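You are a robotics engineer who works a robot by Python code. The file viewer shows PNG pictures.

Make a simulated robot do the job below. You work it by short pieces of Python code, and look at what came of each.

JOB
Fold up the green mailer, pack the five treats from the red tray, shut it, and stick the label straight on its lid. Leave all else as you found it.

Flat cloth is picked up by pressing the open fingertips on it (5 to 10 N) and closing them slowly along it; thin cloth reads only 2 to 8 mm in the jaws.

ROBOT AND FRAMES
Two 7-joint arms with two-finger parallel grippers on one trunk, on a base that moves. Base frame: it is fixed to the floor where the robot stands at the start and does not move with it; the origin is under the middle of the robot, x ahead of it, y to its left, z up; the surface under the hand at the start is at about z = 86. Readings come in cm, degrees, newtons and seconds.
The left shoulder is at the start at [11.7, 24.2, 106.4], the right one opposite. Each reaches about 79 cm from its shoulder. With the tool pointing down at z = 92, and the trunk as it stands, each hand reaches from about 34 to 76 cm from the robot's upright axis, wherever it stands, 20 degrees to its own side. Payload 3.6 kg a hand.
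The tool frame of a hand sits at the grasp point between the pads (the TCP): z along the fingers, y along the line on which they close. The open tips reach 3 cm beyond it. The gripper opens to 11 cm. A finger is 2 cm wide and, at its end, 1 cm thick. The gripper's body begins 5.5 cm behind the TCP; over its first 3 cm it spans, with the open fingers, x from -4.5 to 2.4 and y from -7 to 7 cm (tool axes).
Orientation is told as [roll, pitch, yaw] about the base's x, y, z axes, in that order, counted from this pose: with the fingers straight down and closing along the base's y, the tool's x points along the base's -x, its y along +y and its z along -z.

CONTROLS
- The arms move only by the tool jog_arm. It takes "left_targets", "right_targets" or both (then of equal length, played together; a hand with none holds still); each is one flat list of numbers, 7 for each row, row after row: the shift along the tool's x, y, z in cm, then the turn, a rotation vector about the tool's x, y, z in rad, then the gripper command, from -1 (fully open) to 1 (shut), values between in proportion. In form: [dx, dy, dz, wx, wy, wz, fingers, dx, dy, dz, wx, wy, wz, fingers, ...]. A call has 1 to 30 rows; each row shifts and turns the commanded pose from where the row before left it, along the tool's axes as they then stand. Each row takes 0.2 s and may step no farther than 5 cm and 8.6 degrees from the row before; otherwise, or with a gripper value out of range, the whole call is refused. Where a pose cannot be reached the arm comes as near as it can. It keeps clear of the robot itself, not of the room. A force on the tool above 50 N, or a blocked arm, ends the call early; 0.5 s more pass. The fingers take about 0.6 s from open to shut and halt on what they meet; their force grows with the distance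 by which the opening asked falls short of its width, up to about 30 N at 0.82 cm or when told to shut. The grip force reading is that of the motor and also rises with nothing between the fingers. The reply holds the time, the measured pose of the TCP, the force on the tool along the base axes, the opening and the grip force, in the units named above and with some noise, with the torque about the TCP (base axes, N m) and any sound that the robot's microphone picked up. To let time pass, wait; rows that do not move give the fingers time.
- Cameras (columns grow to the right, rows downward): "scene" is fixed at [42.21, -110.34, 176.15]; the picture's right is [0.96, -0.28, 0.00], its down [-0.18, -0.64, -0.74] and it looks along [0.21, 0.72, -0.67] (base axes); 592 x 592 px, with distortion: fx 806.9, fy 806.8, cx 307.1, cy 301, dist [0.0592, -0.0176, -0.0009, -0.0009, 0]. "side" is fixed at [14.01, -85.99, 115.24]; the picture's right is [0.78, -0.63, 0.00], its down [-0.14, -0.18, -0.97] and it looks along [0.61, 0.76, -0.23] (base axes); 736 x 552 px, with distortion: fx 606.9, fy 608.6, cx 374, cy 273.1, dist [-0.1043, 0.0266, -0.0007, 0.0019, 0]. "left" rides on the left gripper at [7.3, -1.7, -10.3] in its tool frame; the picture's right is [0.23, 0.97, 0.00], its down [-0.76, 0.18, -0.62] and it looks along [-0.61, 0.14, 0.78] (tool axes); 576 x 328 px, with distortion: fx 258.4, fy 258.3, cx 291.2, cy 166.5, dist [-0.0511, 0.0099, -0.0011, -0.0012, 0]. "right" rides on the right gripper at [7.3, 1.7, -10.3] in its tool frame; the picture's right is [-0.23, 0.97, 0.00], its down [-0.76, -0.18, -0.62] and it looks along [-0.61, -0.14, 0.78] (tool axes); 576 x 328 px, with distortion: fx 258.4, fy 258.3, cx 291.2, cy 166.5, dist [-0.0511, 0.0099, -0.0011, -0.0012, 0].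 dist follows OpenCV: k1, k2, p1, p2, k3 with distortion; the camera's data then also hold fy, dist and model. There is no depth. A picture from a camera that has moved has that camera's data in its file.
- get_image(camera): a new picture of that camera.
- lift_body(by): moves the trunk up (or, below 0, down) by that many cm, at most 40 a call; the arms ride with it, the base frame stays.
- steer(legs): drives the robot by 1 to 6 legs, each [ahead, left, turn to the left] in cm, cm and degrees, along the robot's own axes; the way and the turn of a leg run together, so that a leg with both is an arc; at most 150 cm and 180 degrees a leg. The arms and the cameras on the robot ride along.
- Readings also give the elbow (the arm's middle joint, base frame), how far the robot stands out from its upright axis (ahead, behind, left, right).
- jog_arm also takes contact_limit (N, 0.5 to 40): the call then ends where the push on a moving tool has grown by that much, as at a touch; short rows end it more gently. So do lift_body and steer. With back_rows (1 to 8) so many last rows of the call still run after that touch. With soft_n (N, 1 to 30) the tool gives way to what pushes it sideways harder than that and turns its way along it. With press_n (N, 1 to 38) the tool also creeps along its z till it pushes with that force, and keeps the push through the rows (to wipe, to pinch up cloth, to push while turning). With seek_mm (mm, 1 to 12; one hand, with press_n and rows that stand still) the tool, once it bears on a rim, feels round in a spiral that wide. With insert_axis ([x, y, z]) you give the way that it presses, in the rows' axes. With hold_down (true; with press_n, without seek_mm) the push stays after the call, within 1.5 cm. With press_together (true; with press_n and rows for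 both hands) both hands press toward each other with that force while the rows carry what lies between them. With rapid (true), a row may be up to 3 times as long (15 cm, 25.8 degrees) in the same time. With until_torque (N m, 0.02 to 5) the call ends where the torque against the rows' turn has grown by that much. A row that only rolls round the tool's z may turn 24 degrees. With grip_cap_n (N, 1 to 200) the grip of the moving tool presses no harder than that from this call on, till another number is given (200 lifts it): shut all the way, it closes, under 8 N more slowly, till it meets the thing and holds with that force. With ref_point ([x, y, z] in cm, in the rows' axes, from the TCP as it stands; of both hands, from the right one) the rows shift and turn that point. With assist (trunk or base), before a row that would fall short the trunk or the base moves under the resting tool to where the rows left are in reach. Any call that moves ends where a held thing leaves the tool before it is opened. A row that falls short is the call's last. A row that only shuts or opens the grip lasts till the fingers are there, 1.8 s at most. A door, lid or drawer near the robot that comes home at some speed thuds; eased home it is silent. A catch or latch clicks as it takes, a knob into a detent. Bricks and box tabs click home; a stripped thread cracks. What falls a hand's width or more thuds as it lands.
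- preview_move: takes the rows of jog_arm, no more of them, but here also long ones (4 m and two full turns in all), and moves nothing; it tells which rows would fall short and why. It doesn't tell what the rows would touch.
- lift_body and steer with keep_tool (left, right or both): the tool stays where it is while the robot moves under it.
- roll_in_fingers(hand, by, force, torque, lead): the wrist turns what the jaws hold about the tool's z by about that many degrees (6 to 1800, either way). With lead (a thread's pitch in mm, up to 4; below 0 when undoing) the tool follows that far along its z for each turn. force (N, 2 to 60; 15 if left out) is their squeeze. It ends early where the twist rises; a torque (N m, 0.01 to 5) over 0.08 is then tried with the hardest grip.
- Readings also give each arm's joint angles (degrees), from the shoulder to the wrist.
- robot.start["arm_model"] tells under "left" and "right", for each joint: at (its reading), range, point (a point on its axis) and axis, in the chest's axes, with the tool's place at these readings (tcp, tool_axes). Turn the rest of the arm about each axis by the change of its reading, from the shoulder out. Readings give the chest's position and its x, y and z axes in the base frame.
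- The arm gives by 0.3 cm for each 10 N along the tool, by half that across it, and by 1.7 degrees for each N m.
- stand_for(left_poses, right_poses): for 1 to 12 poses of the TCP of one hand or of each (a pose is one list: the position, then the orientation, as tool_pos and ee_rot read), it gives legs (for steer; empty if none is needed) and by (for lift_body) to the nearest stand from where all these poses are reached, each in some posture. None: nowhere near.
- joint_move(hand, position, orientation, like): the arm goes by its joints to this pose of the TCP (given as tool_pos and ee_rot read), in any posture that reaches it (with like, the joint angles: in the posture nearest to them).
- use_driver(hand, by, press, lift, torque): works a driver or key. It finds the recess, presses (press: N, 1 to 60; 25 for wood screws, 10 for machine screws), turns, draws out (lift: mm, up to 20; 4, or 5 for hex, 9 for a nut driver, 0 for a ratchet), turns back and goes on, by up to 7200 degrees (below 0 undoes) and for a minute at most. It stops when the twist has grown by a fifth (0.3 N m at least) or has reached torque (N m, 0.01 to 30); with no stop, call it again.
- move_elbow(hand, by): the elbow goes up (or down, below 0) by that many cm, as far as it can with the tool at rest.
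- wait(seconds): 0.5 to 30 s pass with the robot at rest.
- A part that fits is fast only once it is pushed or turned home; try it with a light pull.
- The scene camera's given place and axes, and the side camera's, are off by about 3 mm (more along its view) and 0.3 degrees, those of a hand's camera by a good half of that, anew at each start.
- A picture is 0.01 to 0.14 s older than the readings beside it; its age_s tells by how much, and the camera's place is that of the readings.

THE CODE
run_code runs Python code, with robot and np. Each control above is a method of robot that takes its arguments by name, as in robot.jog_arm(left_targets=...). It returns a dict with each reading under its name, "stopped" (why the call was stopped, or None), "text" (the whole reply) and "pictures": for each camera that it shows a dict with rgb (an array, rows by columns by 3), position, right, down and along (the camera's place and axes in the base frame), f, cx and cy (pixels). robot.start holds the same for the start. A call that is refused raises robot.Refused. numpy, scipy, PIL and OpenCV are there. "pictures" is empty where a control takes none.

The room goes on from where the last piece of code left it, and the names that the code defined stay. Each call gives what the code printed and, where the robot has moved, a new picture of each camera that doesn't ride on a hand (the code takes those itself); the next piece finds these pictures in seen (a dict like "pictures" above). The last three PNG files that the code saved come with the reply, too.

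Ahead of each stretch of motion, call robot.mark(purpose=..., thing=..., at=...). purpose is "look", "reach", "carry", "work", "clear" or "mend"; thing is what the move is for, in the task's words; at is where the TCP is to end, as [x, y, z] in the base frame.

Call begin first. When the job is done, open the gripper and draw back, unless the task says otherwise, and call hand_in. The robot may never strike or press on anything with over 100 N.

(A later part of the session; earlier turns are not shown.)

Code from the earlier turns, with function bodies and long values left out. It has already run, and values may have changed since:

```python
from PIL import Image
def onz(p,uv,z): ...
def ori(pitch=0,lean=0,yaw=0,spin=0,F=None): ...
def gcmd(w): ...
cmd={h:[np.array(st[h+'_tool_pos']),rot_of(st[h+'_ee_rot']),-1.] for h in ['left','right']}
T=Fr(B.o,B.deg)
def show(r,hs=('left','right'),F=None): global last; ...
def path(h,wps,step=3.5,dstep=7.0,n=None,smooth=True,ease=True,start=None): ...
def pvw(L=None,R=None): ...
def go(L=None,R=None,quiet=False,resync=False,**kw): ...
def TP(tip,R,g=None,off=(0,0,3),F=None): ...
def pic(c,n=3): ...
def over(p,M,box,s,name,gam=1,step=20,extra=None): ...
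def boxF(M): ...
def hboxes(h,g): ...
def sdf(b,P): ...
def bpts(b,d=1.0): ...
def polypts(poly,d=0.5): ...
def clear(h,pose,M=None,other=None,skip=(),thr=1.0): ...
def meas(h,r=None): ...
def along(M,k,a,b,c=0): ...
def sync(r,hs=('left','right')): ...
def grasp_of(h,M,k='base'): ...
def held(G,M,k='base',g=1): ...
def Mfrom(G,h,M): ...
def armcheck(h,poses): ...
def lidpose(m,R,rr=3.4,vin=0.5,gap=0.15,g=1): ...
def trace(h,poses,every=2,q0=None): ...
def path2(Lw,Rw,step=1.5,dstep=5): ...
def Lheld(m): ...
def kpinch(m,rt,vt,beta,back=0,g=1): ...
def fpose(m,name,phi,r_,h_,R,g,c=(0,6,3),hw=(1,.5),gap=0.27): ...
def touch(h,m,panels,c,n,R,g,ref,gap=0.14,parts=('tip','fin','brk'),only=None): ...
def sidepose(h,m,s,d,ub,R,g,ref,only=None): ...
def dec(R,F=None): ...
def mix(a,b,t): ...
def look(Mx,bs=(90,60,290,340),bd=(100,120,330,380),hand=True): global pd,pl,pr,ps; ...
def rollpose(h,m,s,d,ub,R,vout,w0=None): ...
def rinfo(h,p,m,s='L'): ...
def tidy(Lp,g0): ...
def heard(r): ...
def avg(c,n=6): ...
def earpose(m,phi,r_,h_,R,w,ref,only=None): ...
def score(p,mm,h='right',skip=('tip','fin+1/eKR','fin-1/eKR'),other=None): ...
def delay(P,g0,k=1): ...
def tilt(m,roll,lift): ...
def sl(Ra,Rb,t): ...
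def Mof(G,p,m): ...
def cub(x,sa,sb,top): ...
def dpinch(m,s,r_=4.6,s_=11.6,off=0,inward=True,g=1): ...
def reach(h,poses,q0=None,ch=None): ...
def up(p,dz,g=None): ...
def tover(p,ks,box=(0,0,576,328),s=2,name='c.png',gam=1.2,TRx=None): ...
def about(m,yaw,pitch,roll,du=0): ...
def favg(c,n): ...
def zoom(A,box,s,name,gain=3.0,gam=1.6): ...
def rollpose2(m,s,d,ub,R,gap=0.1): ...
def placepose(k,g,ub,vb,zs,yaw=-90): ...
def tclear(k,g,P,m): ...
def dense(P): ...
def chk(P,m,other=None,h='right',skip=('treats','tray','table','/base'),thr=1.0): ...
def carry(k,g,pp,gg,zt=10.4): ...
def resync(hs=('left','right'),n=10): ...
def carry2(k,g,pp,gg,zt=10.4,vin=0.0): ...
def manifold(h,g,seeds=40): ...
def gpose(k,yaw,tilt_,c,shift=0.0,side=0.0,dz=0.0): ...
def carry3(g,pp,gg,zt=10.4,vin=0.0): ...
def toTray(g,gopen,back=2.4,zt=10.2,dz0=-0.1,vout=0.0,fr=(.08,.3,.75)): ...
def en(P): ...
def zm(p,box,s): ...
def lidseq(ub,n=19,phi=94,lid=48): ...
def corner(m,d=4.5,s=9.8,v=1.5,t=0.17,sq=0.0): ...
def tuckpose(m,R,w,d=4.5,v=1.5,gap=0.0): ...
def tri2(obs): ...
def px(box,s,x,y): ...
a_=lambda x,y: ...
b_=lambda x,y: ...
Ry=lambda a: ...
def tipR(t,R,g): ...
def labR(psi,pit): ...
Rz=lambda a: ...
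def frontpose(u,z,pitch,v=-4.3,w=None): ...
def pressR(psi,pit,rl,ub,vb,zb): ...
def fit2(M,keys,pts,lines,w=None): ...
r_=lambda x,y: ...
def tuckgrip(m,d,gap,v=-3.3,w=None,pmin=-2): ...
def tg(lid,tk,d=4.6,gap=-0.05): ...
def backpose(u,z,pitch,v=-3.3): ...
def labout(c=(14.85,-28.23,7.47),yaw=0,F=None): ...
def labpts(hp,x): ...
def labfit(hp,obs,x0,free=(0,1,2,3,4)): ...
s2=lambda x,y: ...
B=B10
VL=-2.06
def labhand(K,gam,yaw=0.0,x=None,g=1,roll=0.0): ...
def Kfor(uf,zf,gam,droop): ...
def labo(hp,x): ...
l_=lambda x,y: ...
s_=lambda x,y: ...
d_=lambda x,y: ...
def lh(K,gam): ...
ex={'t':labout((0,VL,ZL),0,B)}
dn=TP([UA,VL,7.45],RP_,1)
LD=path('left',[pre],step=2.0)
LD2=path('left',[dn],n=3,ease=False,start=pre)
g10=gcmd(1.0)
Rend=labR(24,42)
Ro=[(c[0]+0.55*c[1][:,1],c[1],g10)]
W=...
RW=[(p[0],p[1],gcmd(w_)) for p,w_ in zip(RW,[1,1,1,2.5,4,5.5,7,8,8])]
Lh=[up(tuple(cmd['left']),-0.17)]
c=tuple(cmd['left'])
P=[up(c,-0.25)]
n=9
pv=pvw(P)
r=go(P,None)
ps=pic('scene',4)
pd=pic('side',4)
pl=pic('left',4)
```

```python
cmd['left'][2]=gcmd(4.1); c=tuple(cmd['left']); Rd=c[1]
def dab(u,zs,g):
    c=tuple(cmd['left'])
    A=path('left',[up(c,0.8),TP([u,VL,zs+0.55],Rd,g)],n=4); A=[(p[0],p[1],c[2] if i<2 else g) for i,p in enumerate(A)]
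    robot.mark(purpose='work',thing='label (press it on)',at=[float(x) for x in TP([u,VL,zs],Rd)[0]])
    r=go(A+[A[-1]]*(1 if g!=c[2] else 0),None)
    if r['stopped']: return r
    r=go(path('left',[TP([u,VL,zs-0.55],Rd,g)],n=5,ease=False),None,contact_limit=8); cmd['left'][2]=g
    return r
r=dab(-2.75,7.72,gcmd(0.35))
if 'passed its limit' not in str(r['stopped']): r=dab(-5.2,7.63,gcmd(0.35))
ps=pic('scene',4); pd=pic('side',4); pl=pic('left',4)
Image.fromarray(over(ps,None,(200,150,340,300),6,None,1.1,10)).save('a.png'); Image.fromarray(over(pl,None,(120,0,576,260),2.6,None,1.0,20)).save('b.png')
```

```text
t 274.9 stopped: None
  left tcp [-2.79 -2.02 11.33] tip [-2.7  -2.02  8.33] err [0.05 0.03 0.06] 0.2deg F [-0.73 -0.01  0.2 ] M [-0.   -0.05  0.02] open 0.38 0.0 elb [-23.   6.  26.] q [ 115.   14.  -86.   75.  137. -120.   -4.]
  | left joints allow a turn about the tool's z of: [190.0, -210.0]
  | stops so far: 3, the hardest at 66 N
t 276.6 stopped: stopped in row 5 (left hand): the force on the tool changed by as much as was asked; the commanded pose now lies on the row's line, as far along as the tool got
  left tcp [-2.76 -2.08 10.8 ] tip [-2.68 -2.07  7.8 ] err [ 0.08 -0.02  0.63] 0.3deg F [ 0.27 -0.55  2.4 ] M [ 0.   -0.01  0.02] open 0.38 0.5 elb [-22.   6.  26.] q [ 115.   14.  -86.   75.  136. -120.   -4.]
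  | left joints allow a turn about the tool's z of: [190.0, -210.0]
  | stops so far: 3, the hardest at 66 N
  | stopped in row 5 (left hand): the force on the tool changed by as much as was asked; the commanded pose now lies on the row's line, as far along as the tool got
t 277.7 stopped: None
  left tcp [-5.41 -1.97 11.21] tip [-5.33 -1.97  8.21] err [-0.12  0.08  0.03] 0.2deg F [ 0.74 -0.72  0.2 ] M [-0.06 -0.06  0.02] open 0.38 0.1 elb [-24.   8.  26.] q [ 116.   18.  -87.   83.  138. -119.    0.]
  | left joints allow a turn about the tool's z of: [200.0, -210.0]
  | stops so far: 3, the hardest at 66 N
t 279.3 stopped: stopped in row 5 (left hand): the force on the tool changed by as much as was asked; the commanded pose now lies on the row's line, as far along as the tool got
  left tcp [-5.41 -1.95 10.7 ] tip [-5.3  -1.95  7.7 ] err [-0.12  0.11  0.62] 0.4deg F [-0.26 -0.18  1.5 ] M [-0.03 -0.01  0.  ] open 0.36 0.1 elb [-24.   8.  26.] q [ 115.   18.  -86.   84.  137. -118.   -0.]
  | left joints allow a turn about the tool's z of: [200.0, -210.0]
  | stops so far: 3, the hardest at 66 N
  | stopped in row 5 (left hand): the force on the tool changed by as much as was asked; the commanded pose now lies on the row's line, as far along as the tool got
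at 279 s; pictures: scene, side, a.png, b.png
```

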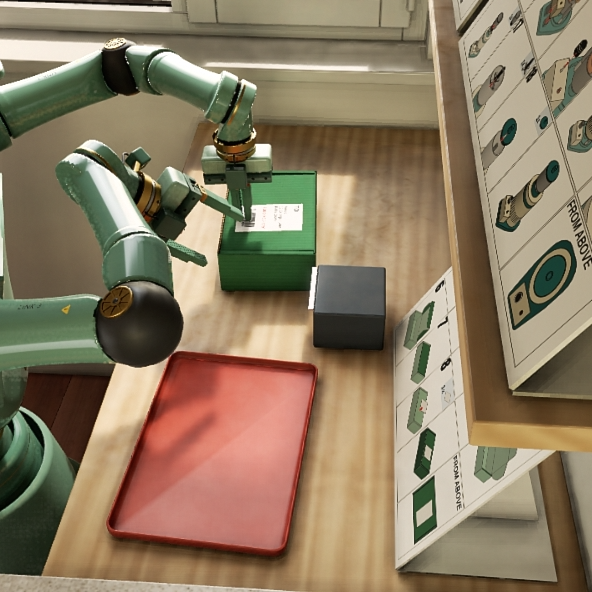

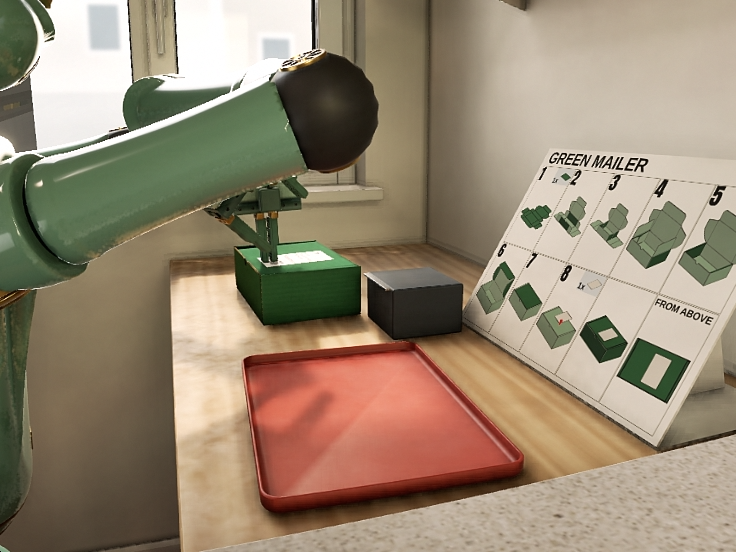

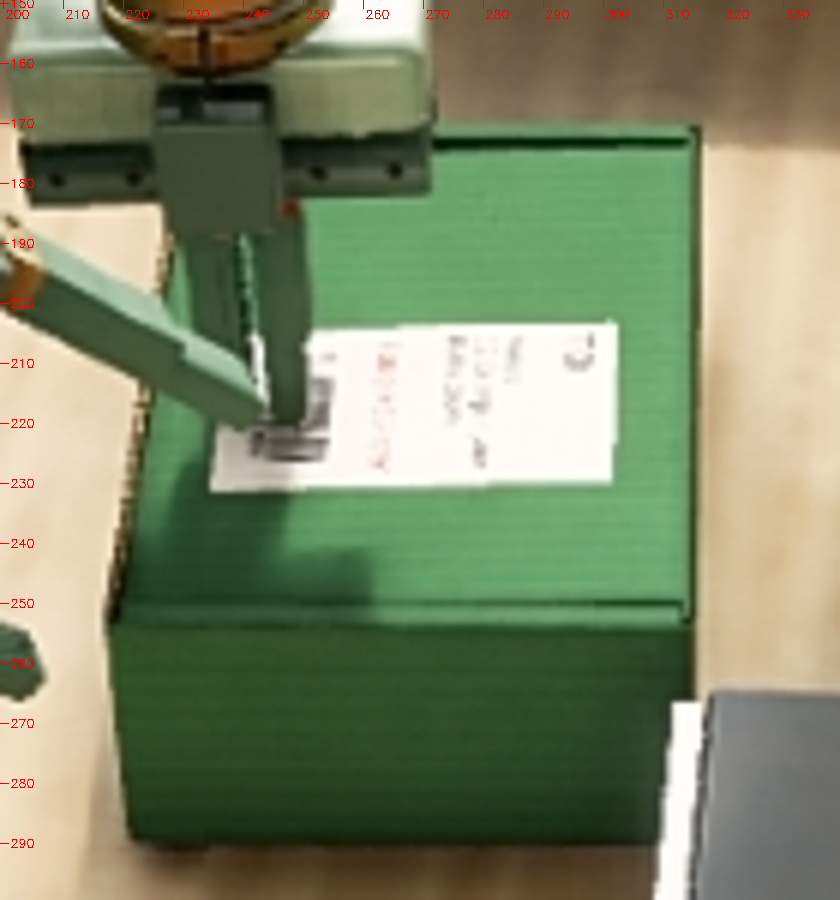

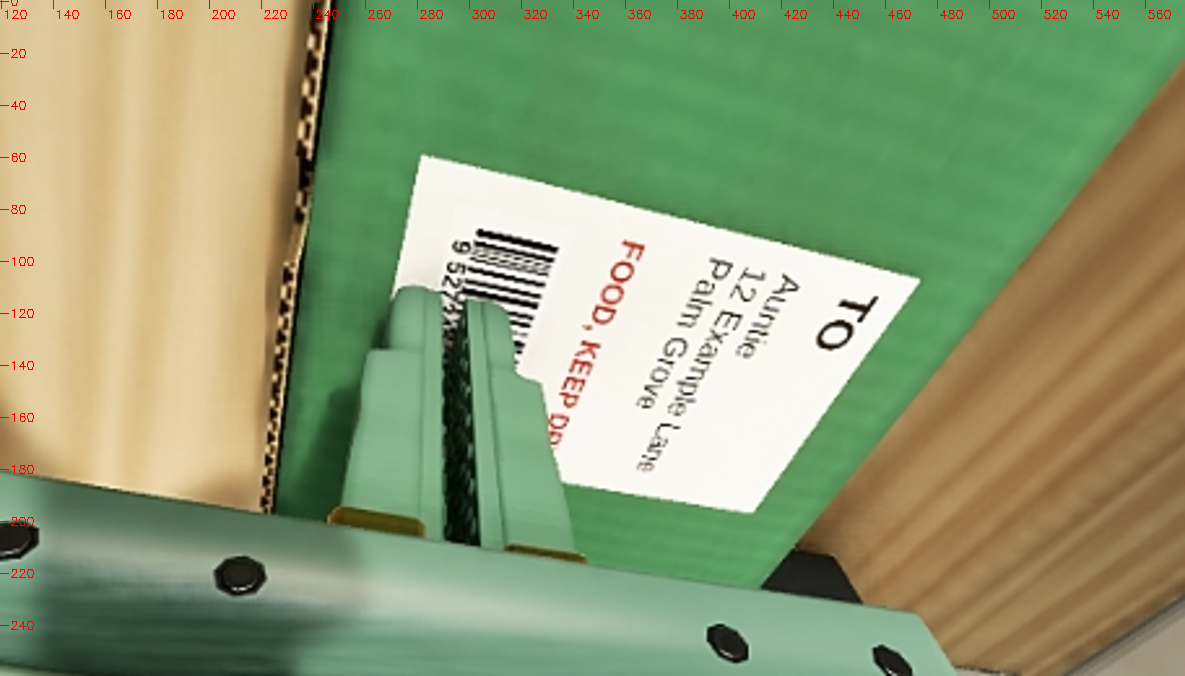

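```python
c=tuple(cmd['left']); Re=ori(12,0,0,-90)
W=[up(c,3.0),TP([-4.5,3.5,20.5],Re,gcmd(9))]
P=path('left',W,step=2.6); P=tidy([(p[0],p[1],c[2] if i<2 else p[2]) for i,p in enumerate(P)],c[2]); P[-1]=(P[-1][0],P[-1][1],gcmd(9))
pv=pvw(P); print(pv,chk(P,None,meas('right'),h='left',skip=('treats',),thr=1.5),armcheck('left',P)); assert pv.startswith('every')
robot.mark(purpose='clear',thing='green mailer',at=[float(x) for x in P[-1][0]])
r=go(P,None)
r=robot.wait(seconds=2); show(r)
ps=pic('scene',6); pd=pic('side',6); pl=pic('left',4); pr=pic('right',3)
Image.fromarray(np.hstack([over(ps,None,(200,150,340,300),5,None,1.1,20)[:720],over(pd,None,(225,210,385,330),6,None,1.2,20)[:720]])).save('a.png'); Image.fromarray(over(pl,None,(130,0,530,240),3.2,None,1.0,20)).save('b.png'); Image.fromarray(over(pr,None,(0,0,576,328),2,None,1.2,20)).save('c.png')
```

```text
every row is in reach {} left elbow [-28.   7.  27.]..[-24.  10.  32.] clear (20.4, 'sill') ikerr 0.000 q [ 127.   24.  -82.   81.  143. -125.   -4.]
t 281.1 stopped: None
  left tcp [-5.04  3.41 23.41] tip [-4.43  3.38 20.47] err [ 0.08 -0.09 -0.02] 0.5deg F [-0.09  0.29  0.4 ] M [ 0.    0.03 -0.02] open 9.03 0.1 elb [-28.  10.  32.] q [ 128.   24.  -82.   81.  144. -125.   -4.]
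  | left joints allow a turn about the tool's z of: [190.0, -210.0]
  | stops so far: 3, the hardest at 66 N
t 283.1 stopped: None
  left tcp [-5.04  3.39 23.37] tip [-4.43  3.37 20.43] err [ 0.08 -0.11 -0.06] 0.4deg F [0.34 0.62 0.  ] M [ 0.01 -0.01 -0.03] open 9.03 0.1 elb [-28.  10.  32.] q [ 128.   24.  -82.   81.  144. -125.   -4.]
  right tcp [ -8.75 -20.76  18.99] tip [ -6.65 -19.98  16.99] err [0.01 0.04 0.08] 0.2deg F [-0.3 -0.4  0.4] M [-0.01  0.02 -0.01] open 8.01 0.2 elb [ -5. -62.  31.] q [ 128.   38.  -85.  137.  106. -116. -137.]
  | stops so far: 3, the hardest at 66 N
at 283 s; pictures: scene, side, a.png, b.png, c.png
```

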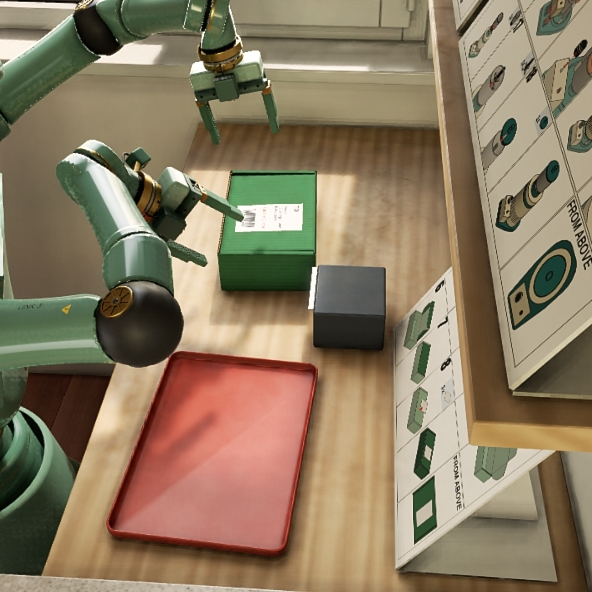

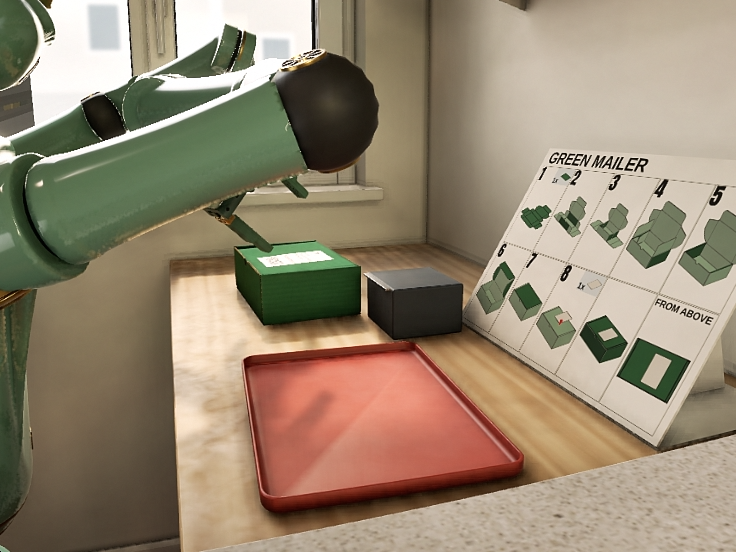

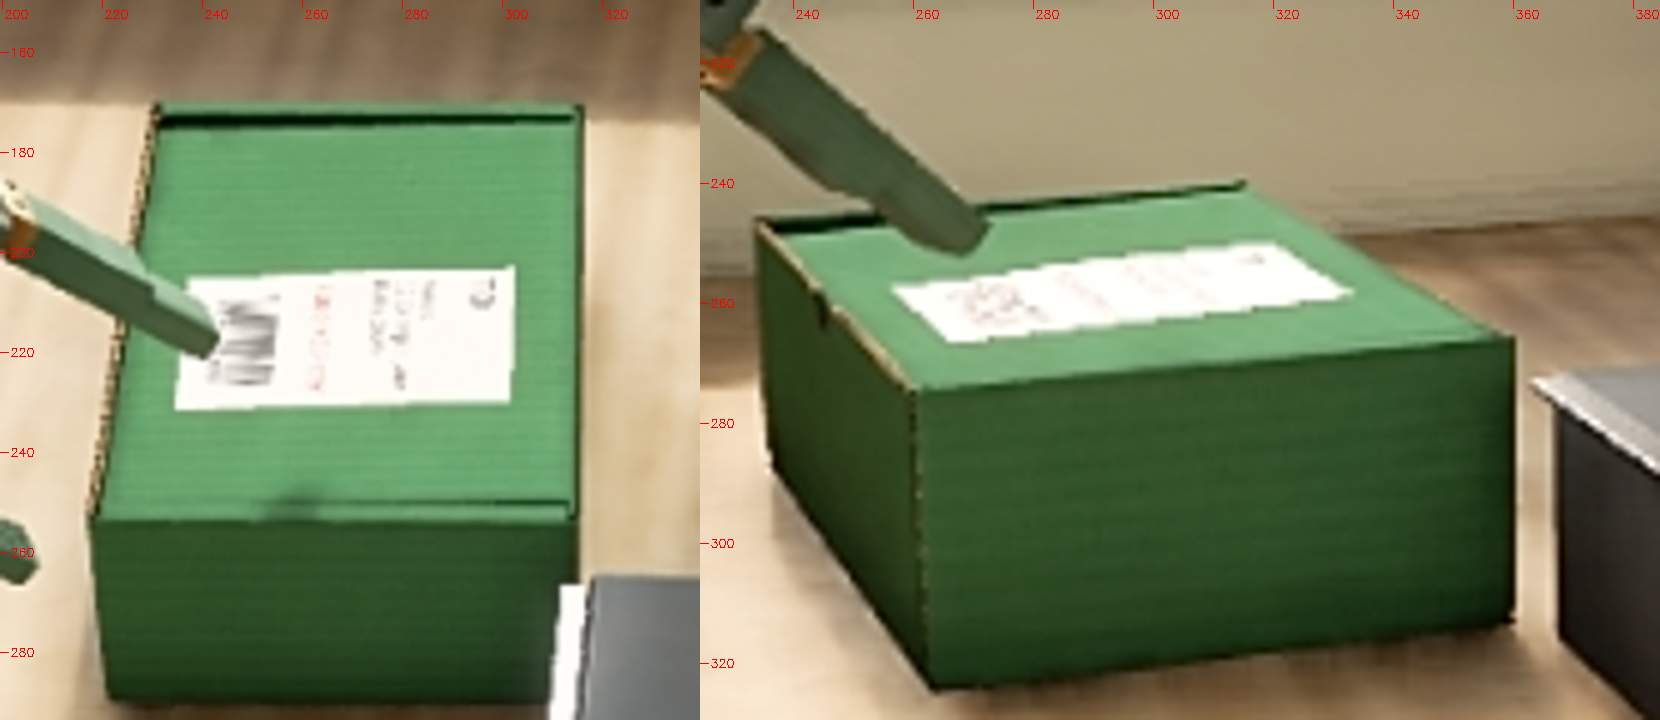

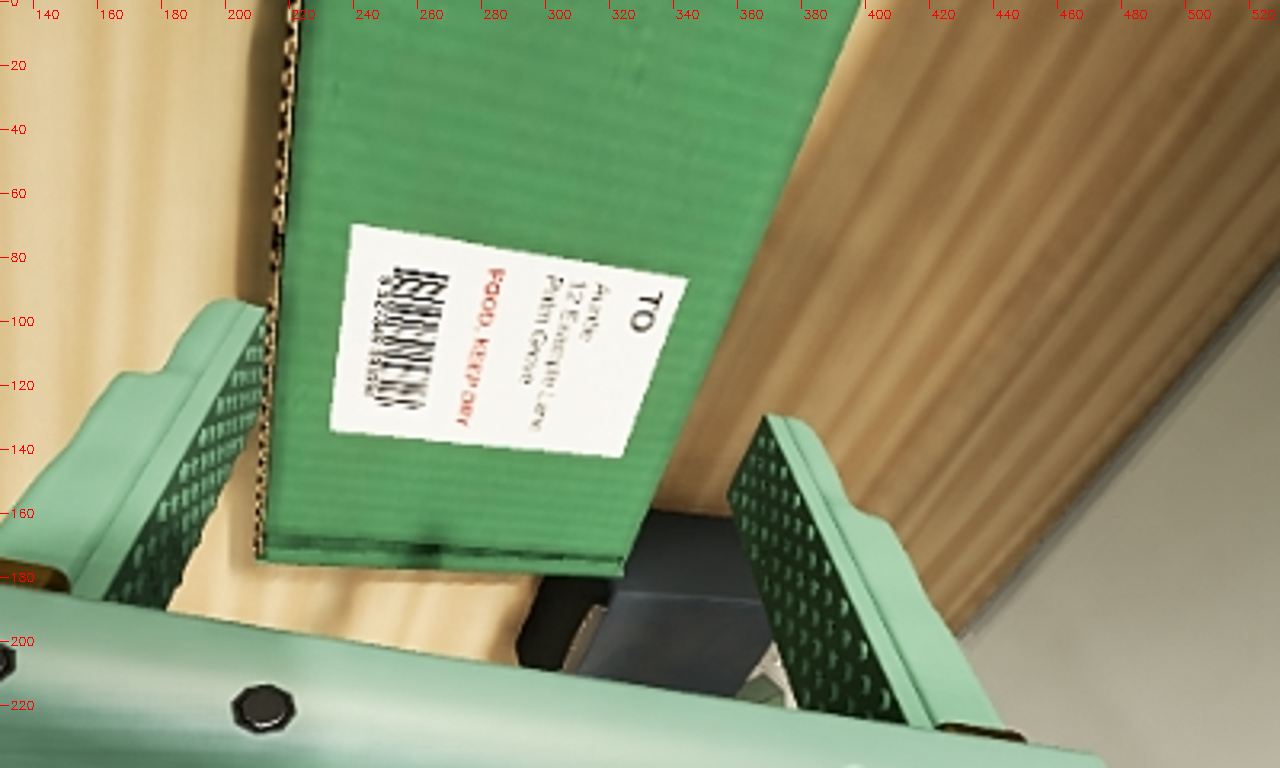

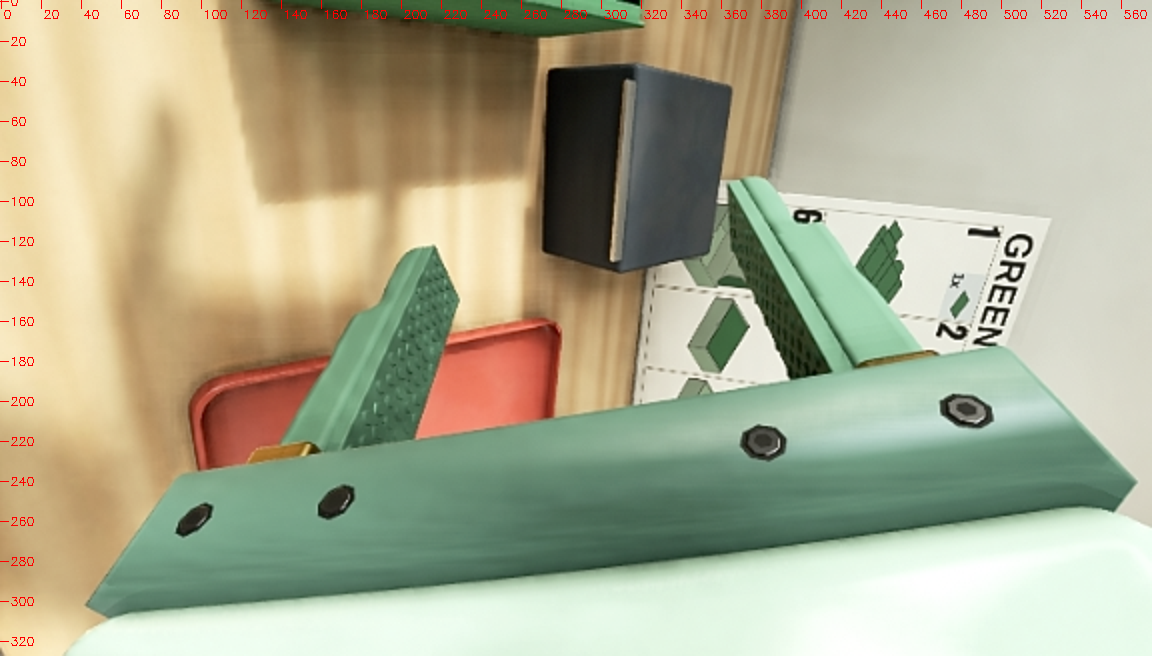

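```python
l_=lambda x,y:np.array(px((130,0),3.2,x,y))
q=np.array([B.l(onz(pl,l_(*uv),86+0.1+z)) for uv,z in (((351,224),7.65),((689,278),7.95),((621,458),7.95),((329,430),7.65))])
fw=np.array([B.l(onz(pl,l_(*uv),86+0.1+7.85)) for uv in ((294,5),(276,250),(258,558))]); bk=np.array([B.l(onz(pl,l_(*uv),86+0.1+7.95)) for uv in ((865,0),(745,290),(623,576))]); rs=np.array([B.l(onz(pl,l_(*uv),86+0.1+7.85)) for uv in ((258,561),(622,576))])
ang=lambda d:np.degrees(np.arctan2(d[1],d[0]))
print('label long',ang(q[1]-q[0]),ang(q[2]-q[3]),'short',ang(q[0]-q[3])-90,ang(q[1]-q[2])-90)
print('box front',ang(fw[0]-fw[2])-90,'back',ang(bk[0]-bk[2])-90,'right',ang(rs[1]-rs[0]))
c_=q.mean(0); print('centre',c_,'u off',c_[0]-(fw[:,0].mean()-0.15+bk[:,0].mean())/2,'v off',c_[1]-(rs[:,1].mean()+12.4))
st=robot.start['pictures']['scene']['rgb']; now=robot.get_image(camera='scene')['pictures']['scene']['rgb']
Image.fromarray(np.hstack([st,now])).save('a.png')
```

```text
label long 0.47102501037752625 0.10882844531743 short 0.3547145232641924 -0.12961212794427013
box front -0.21339988457647507 back -0.06779060832019468 right -0.43230593949330753
centre [-0.83 -2.03  7.8 ] u off 0.026274729621308168 v off -2.22192300115809
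at 283 s; pictures: a.png
```

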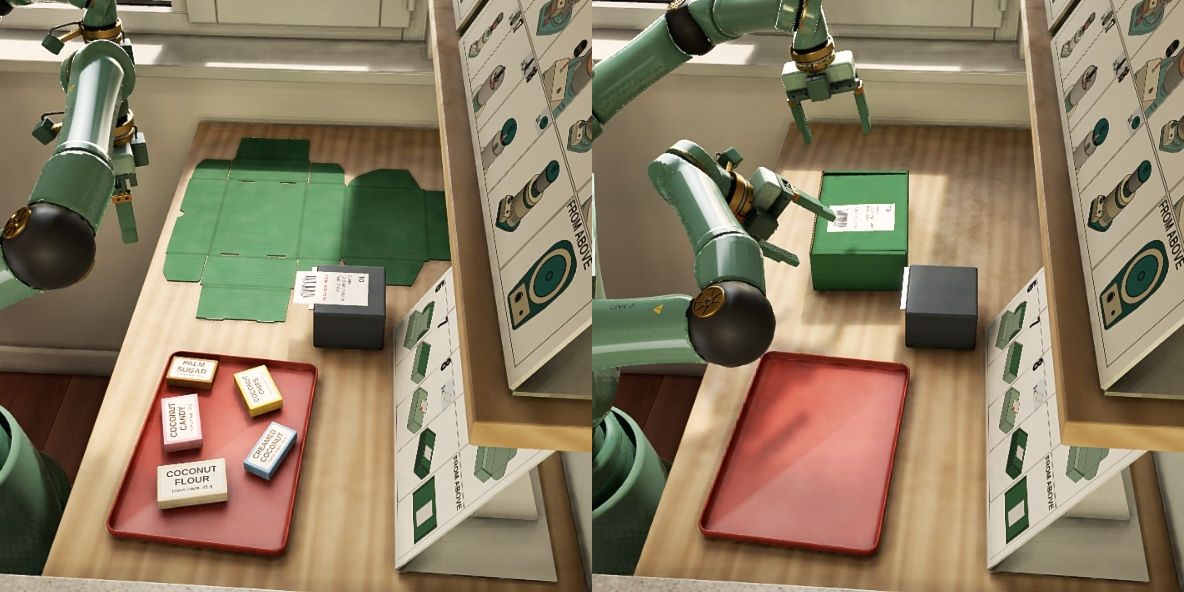

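Request:
hand_in()

```text
Handed in.
```

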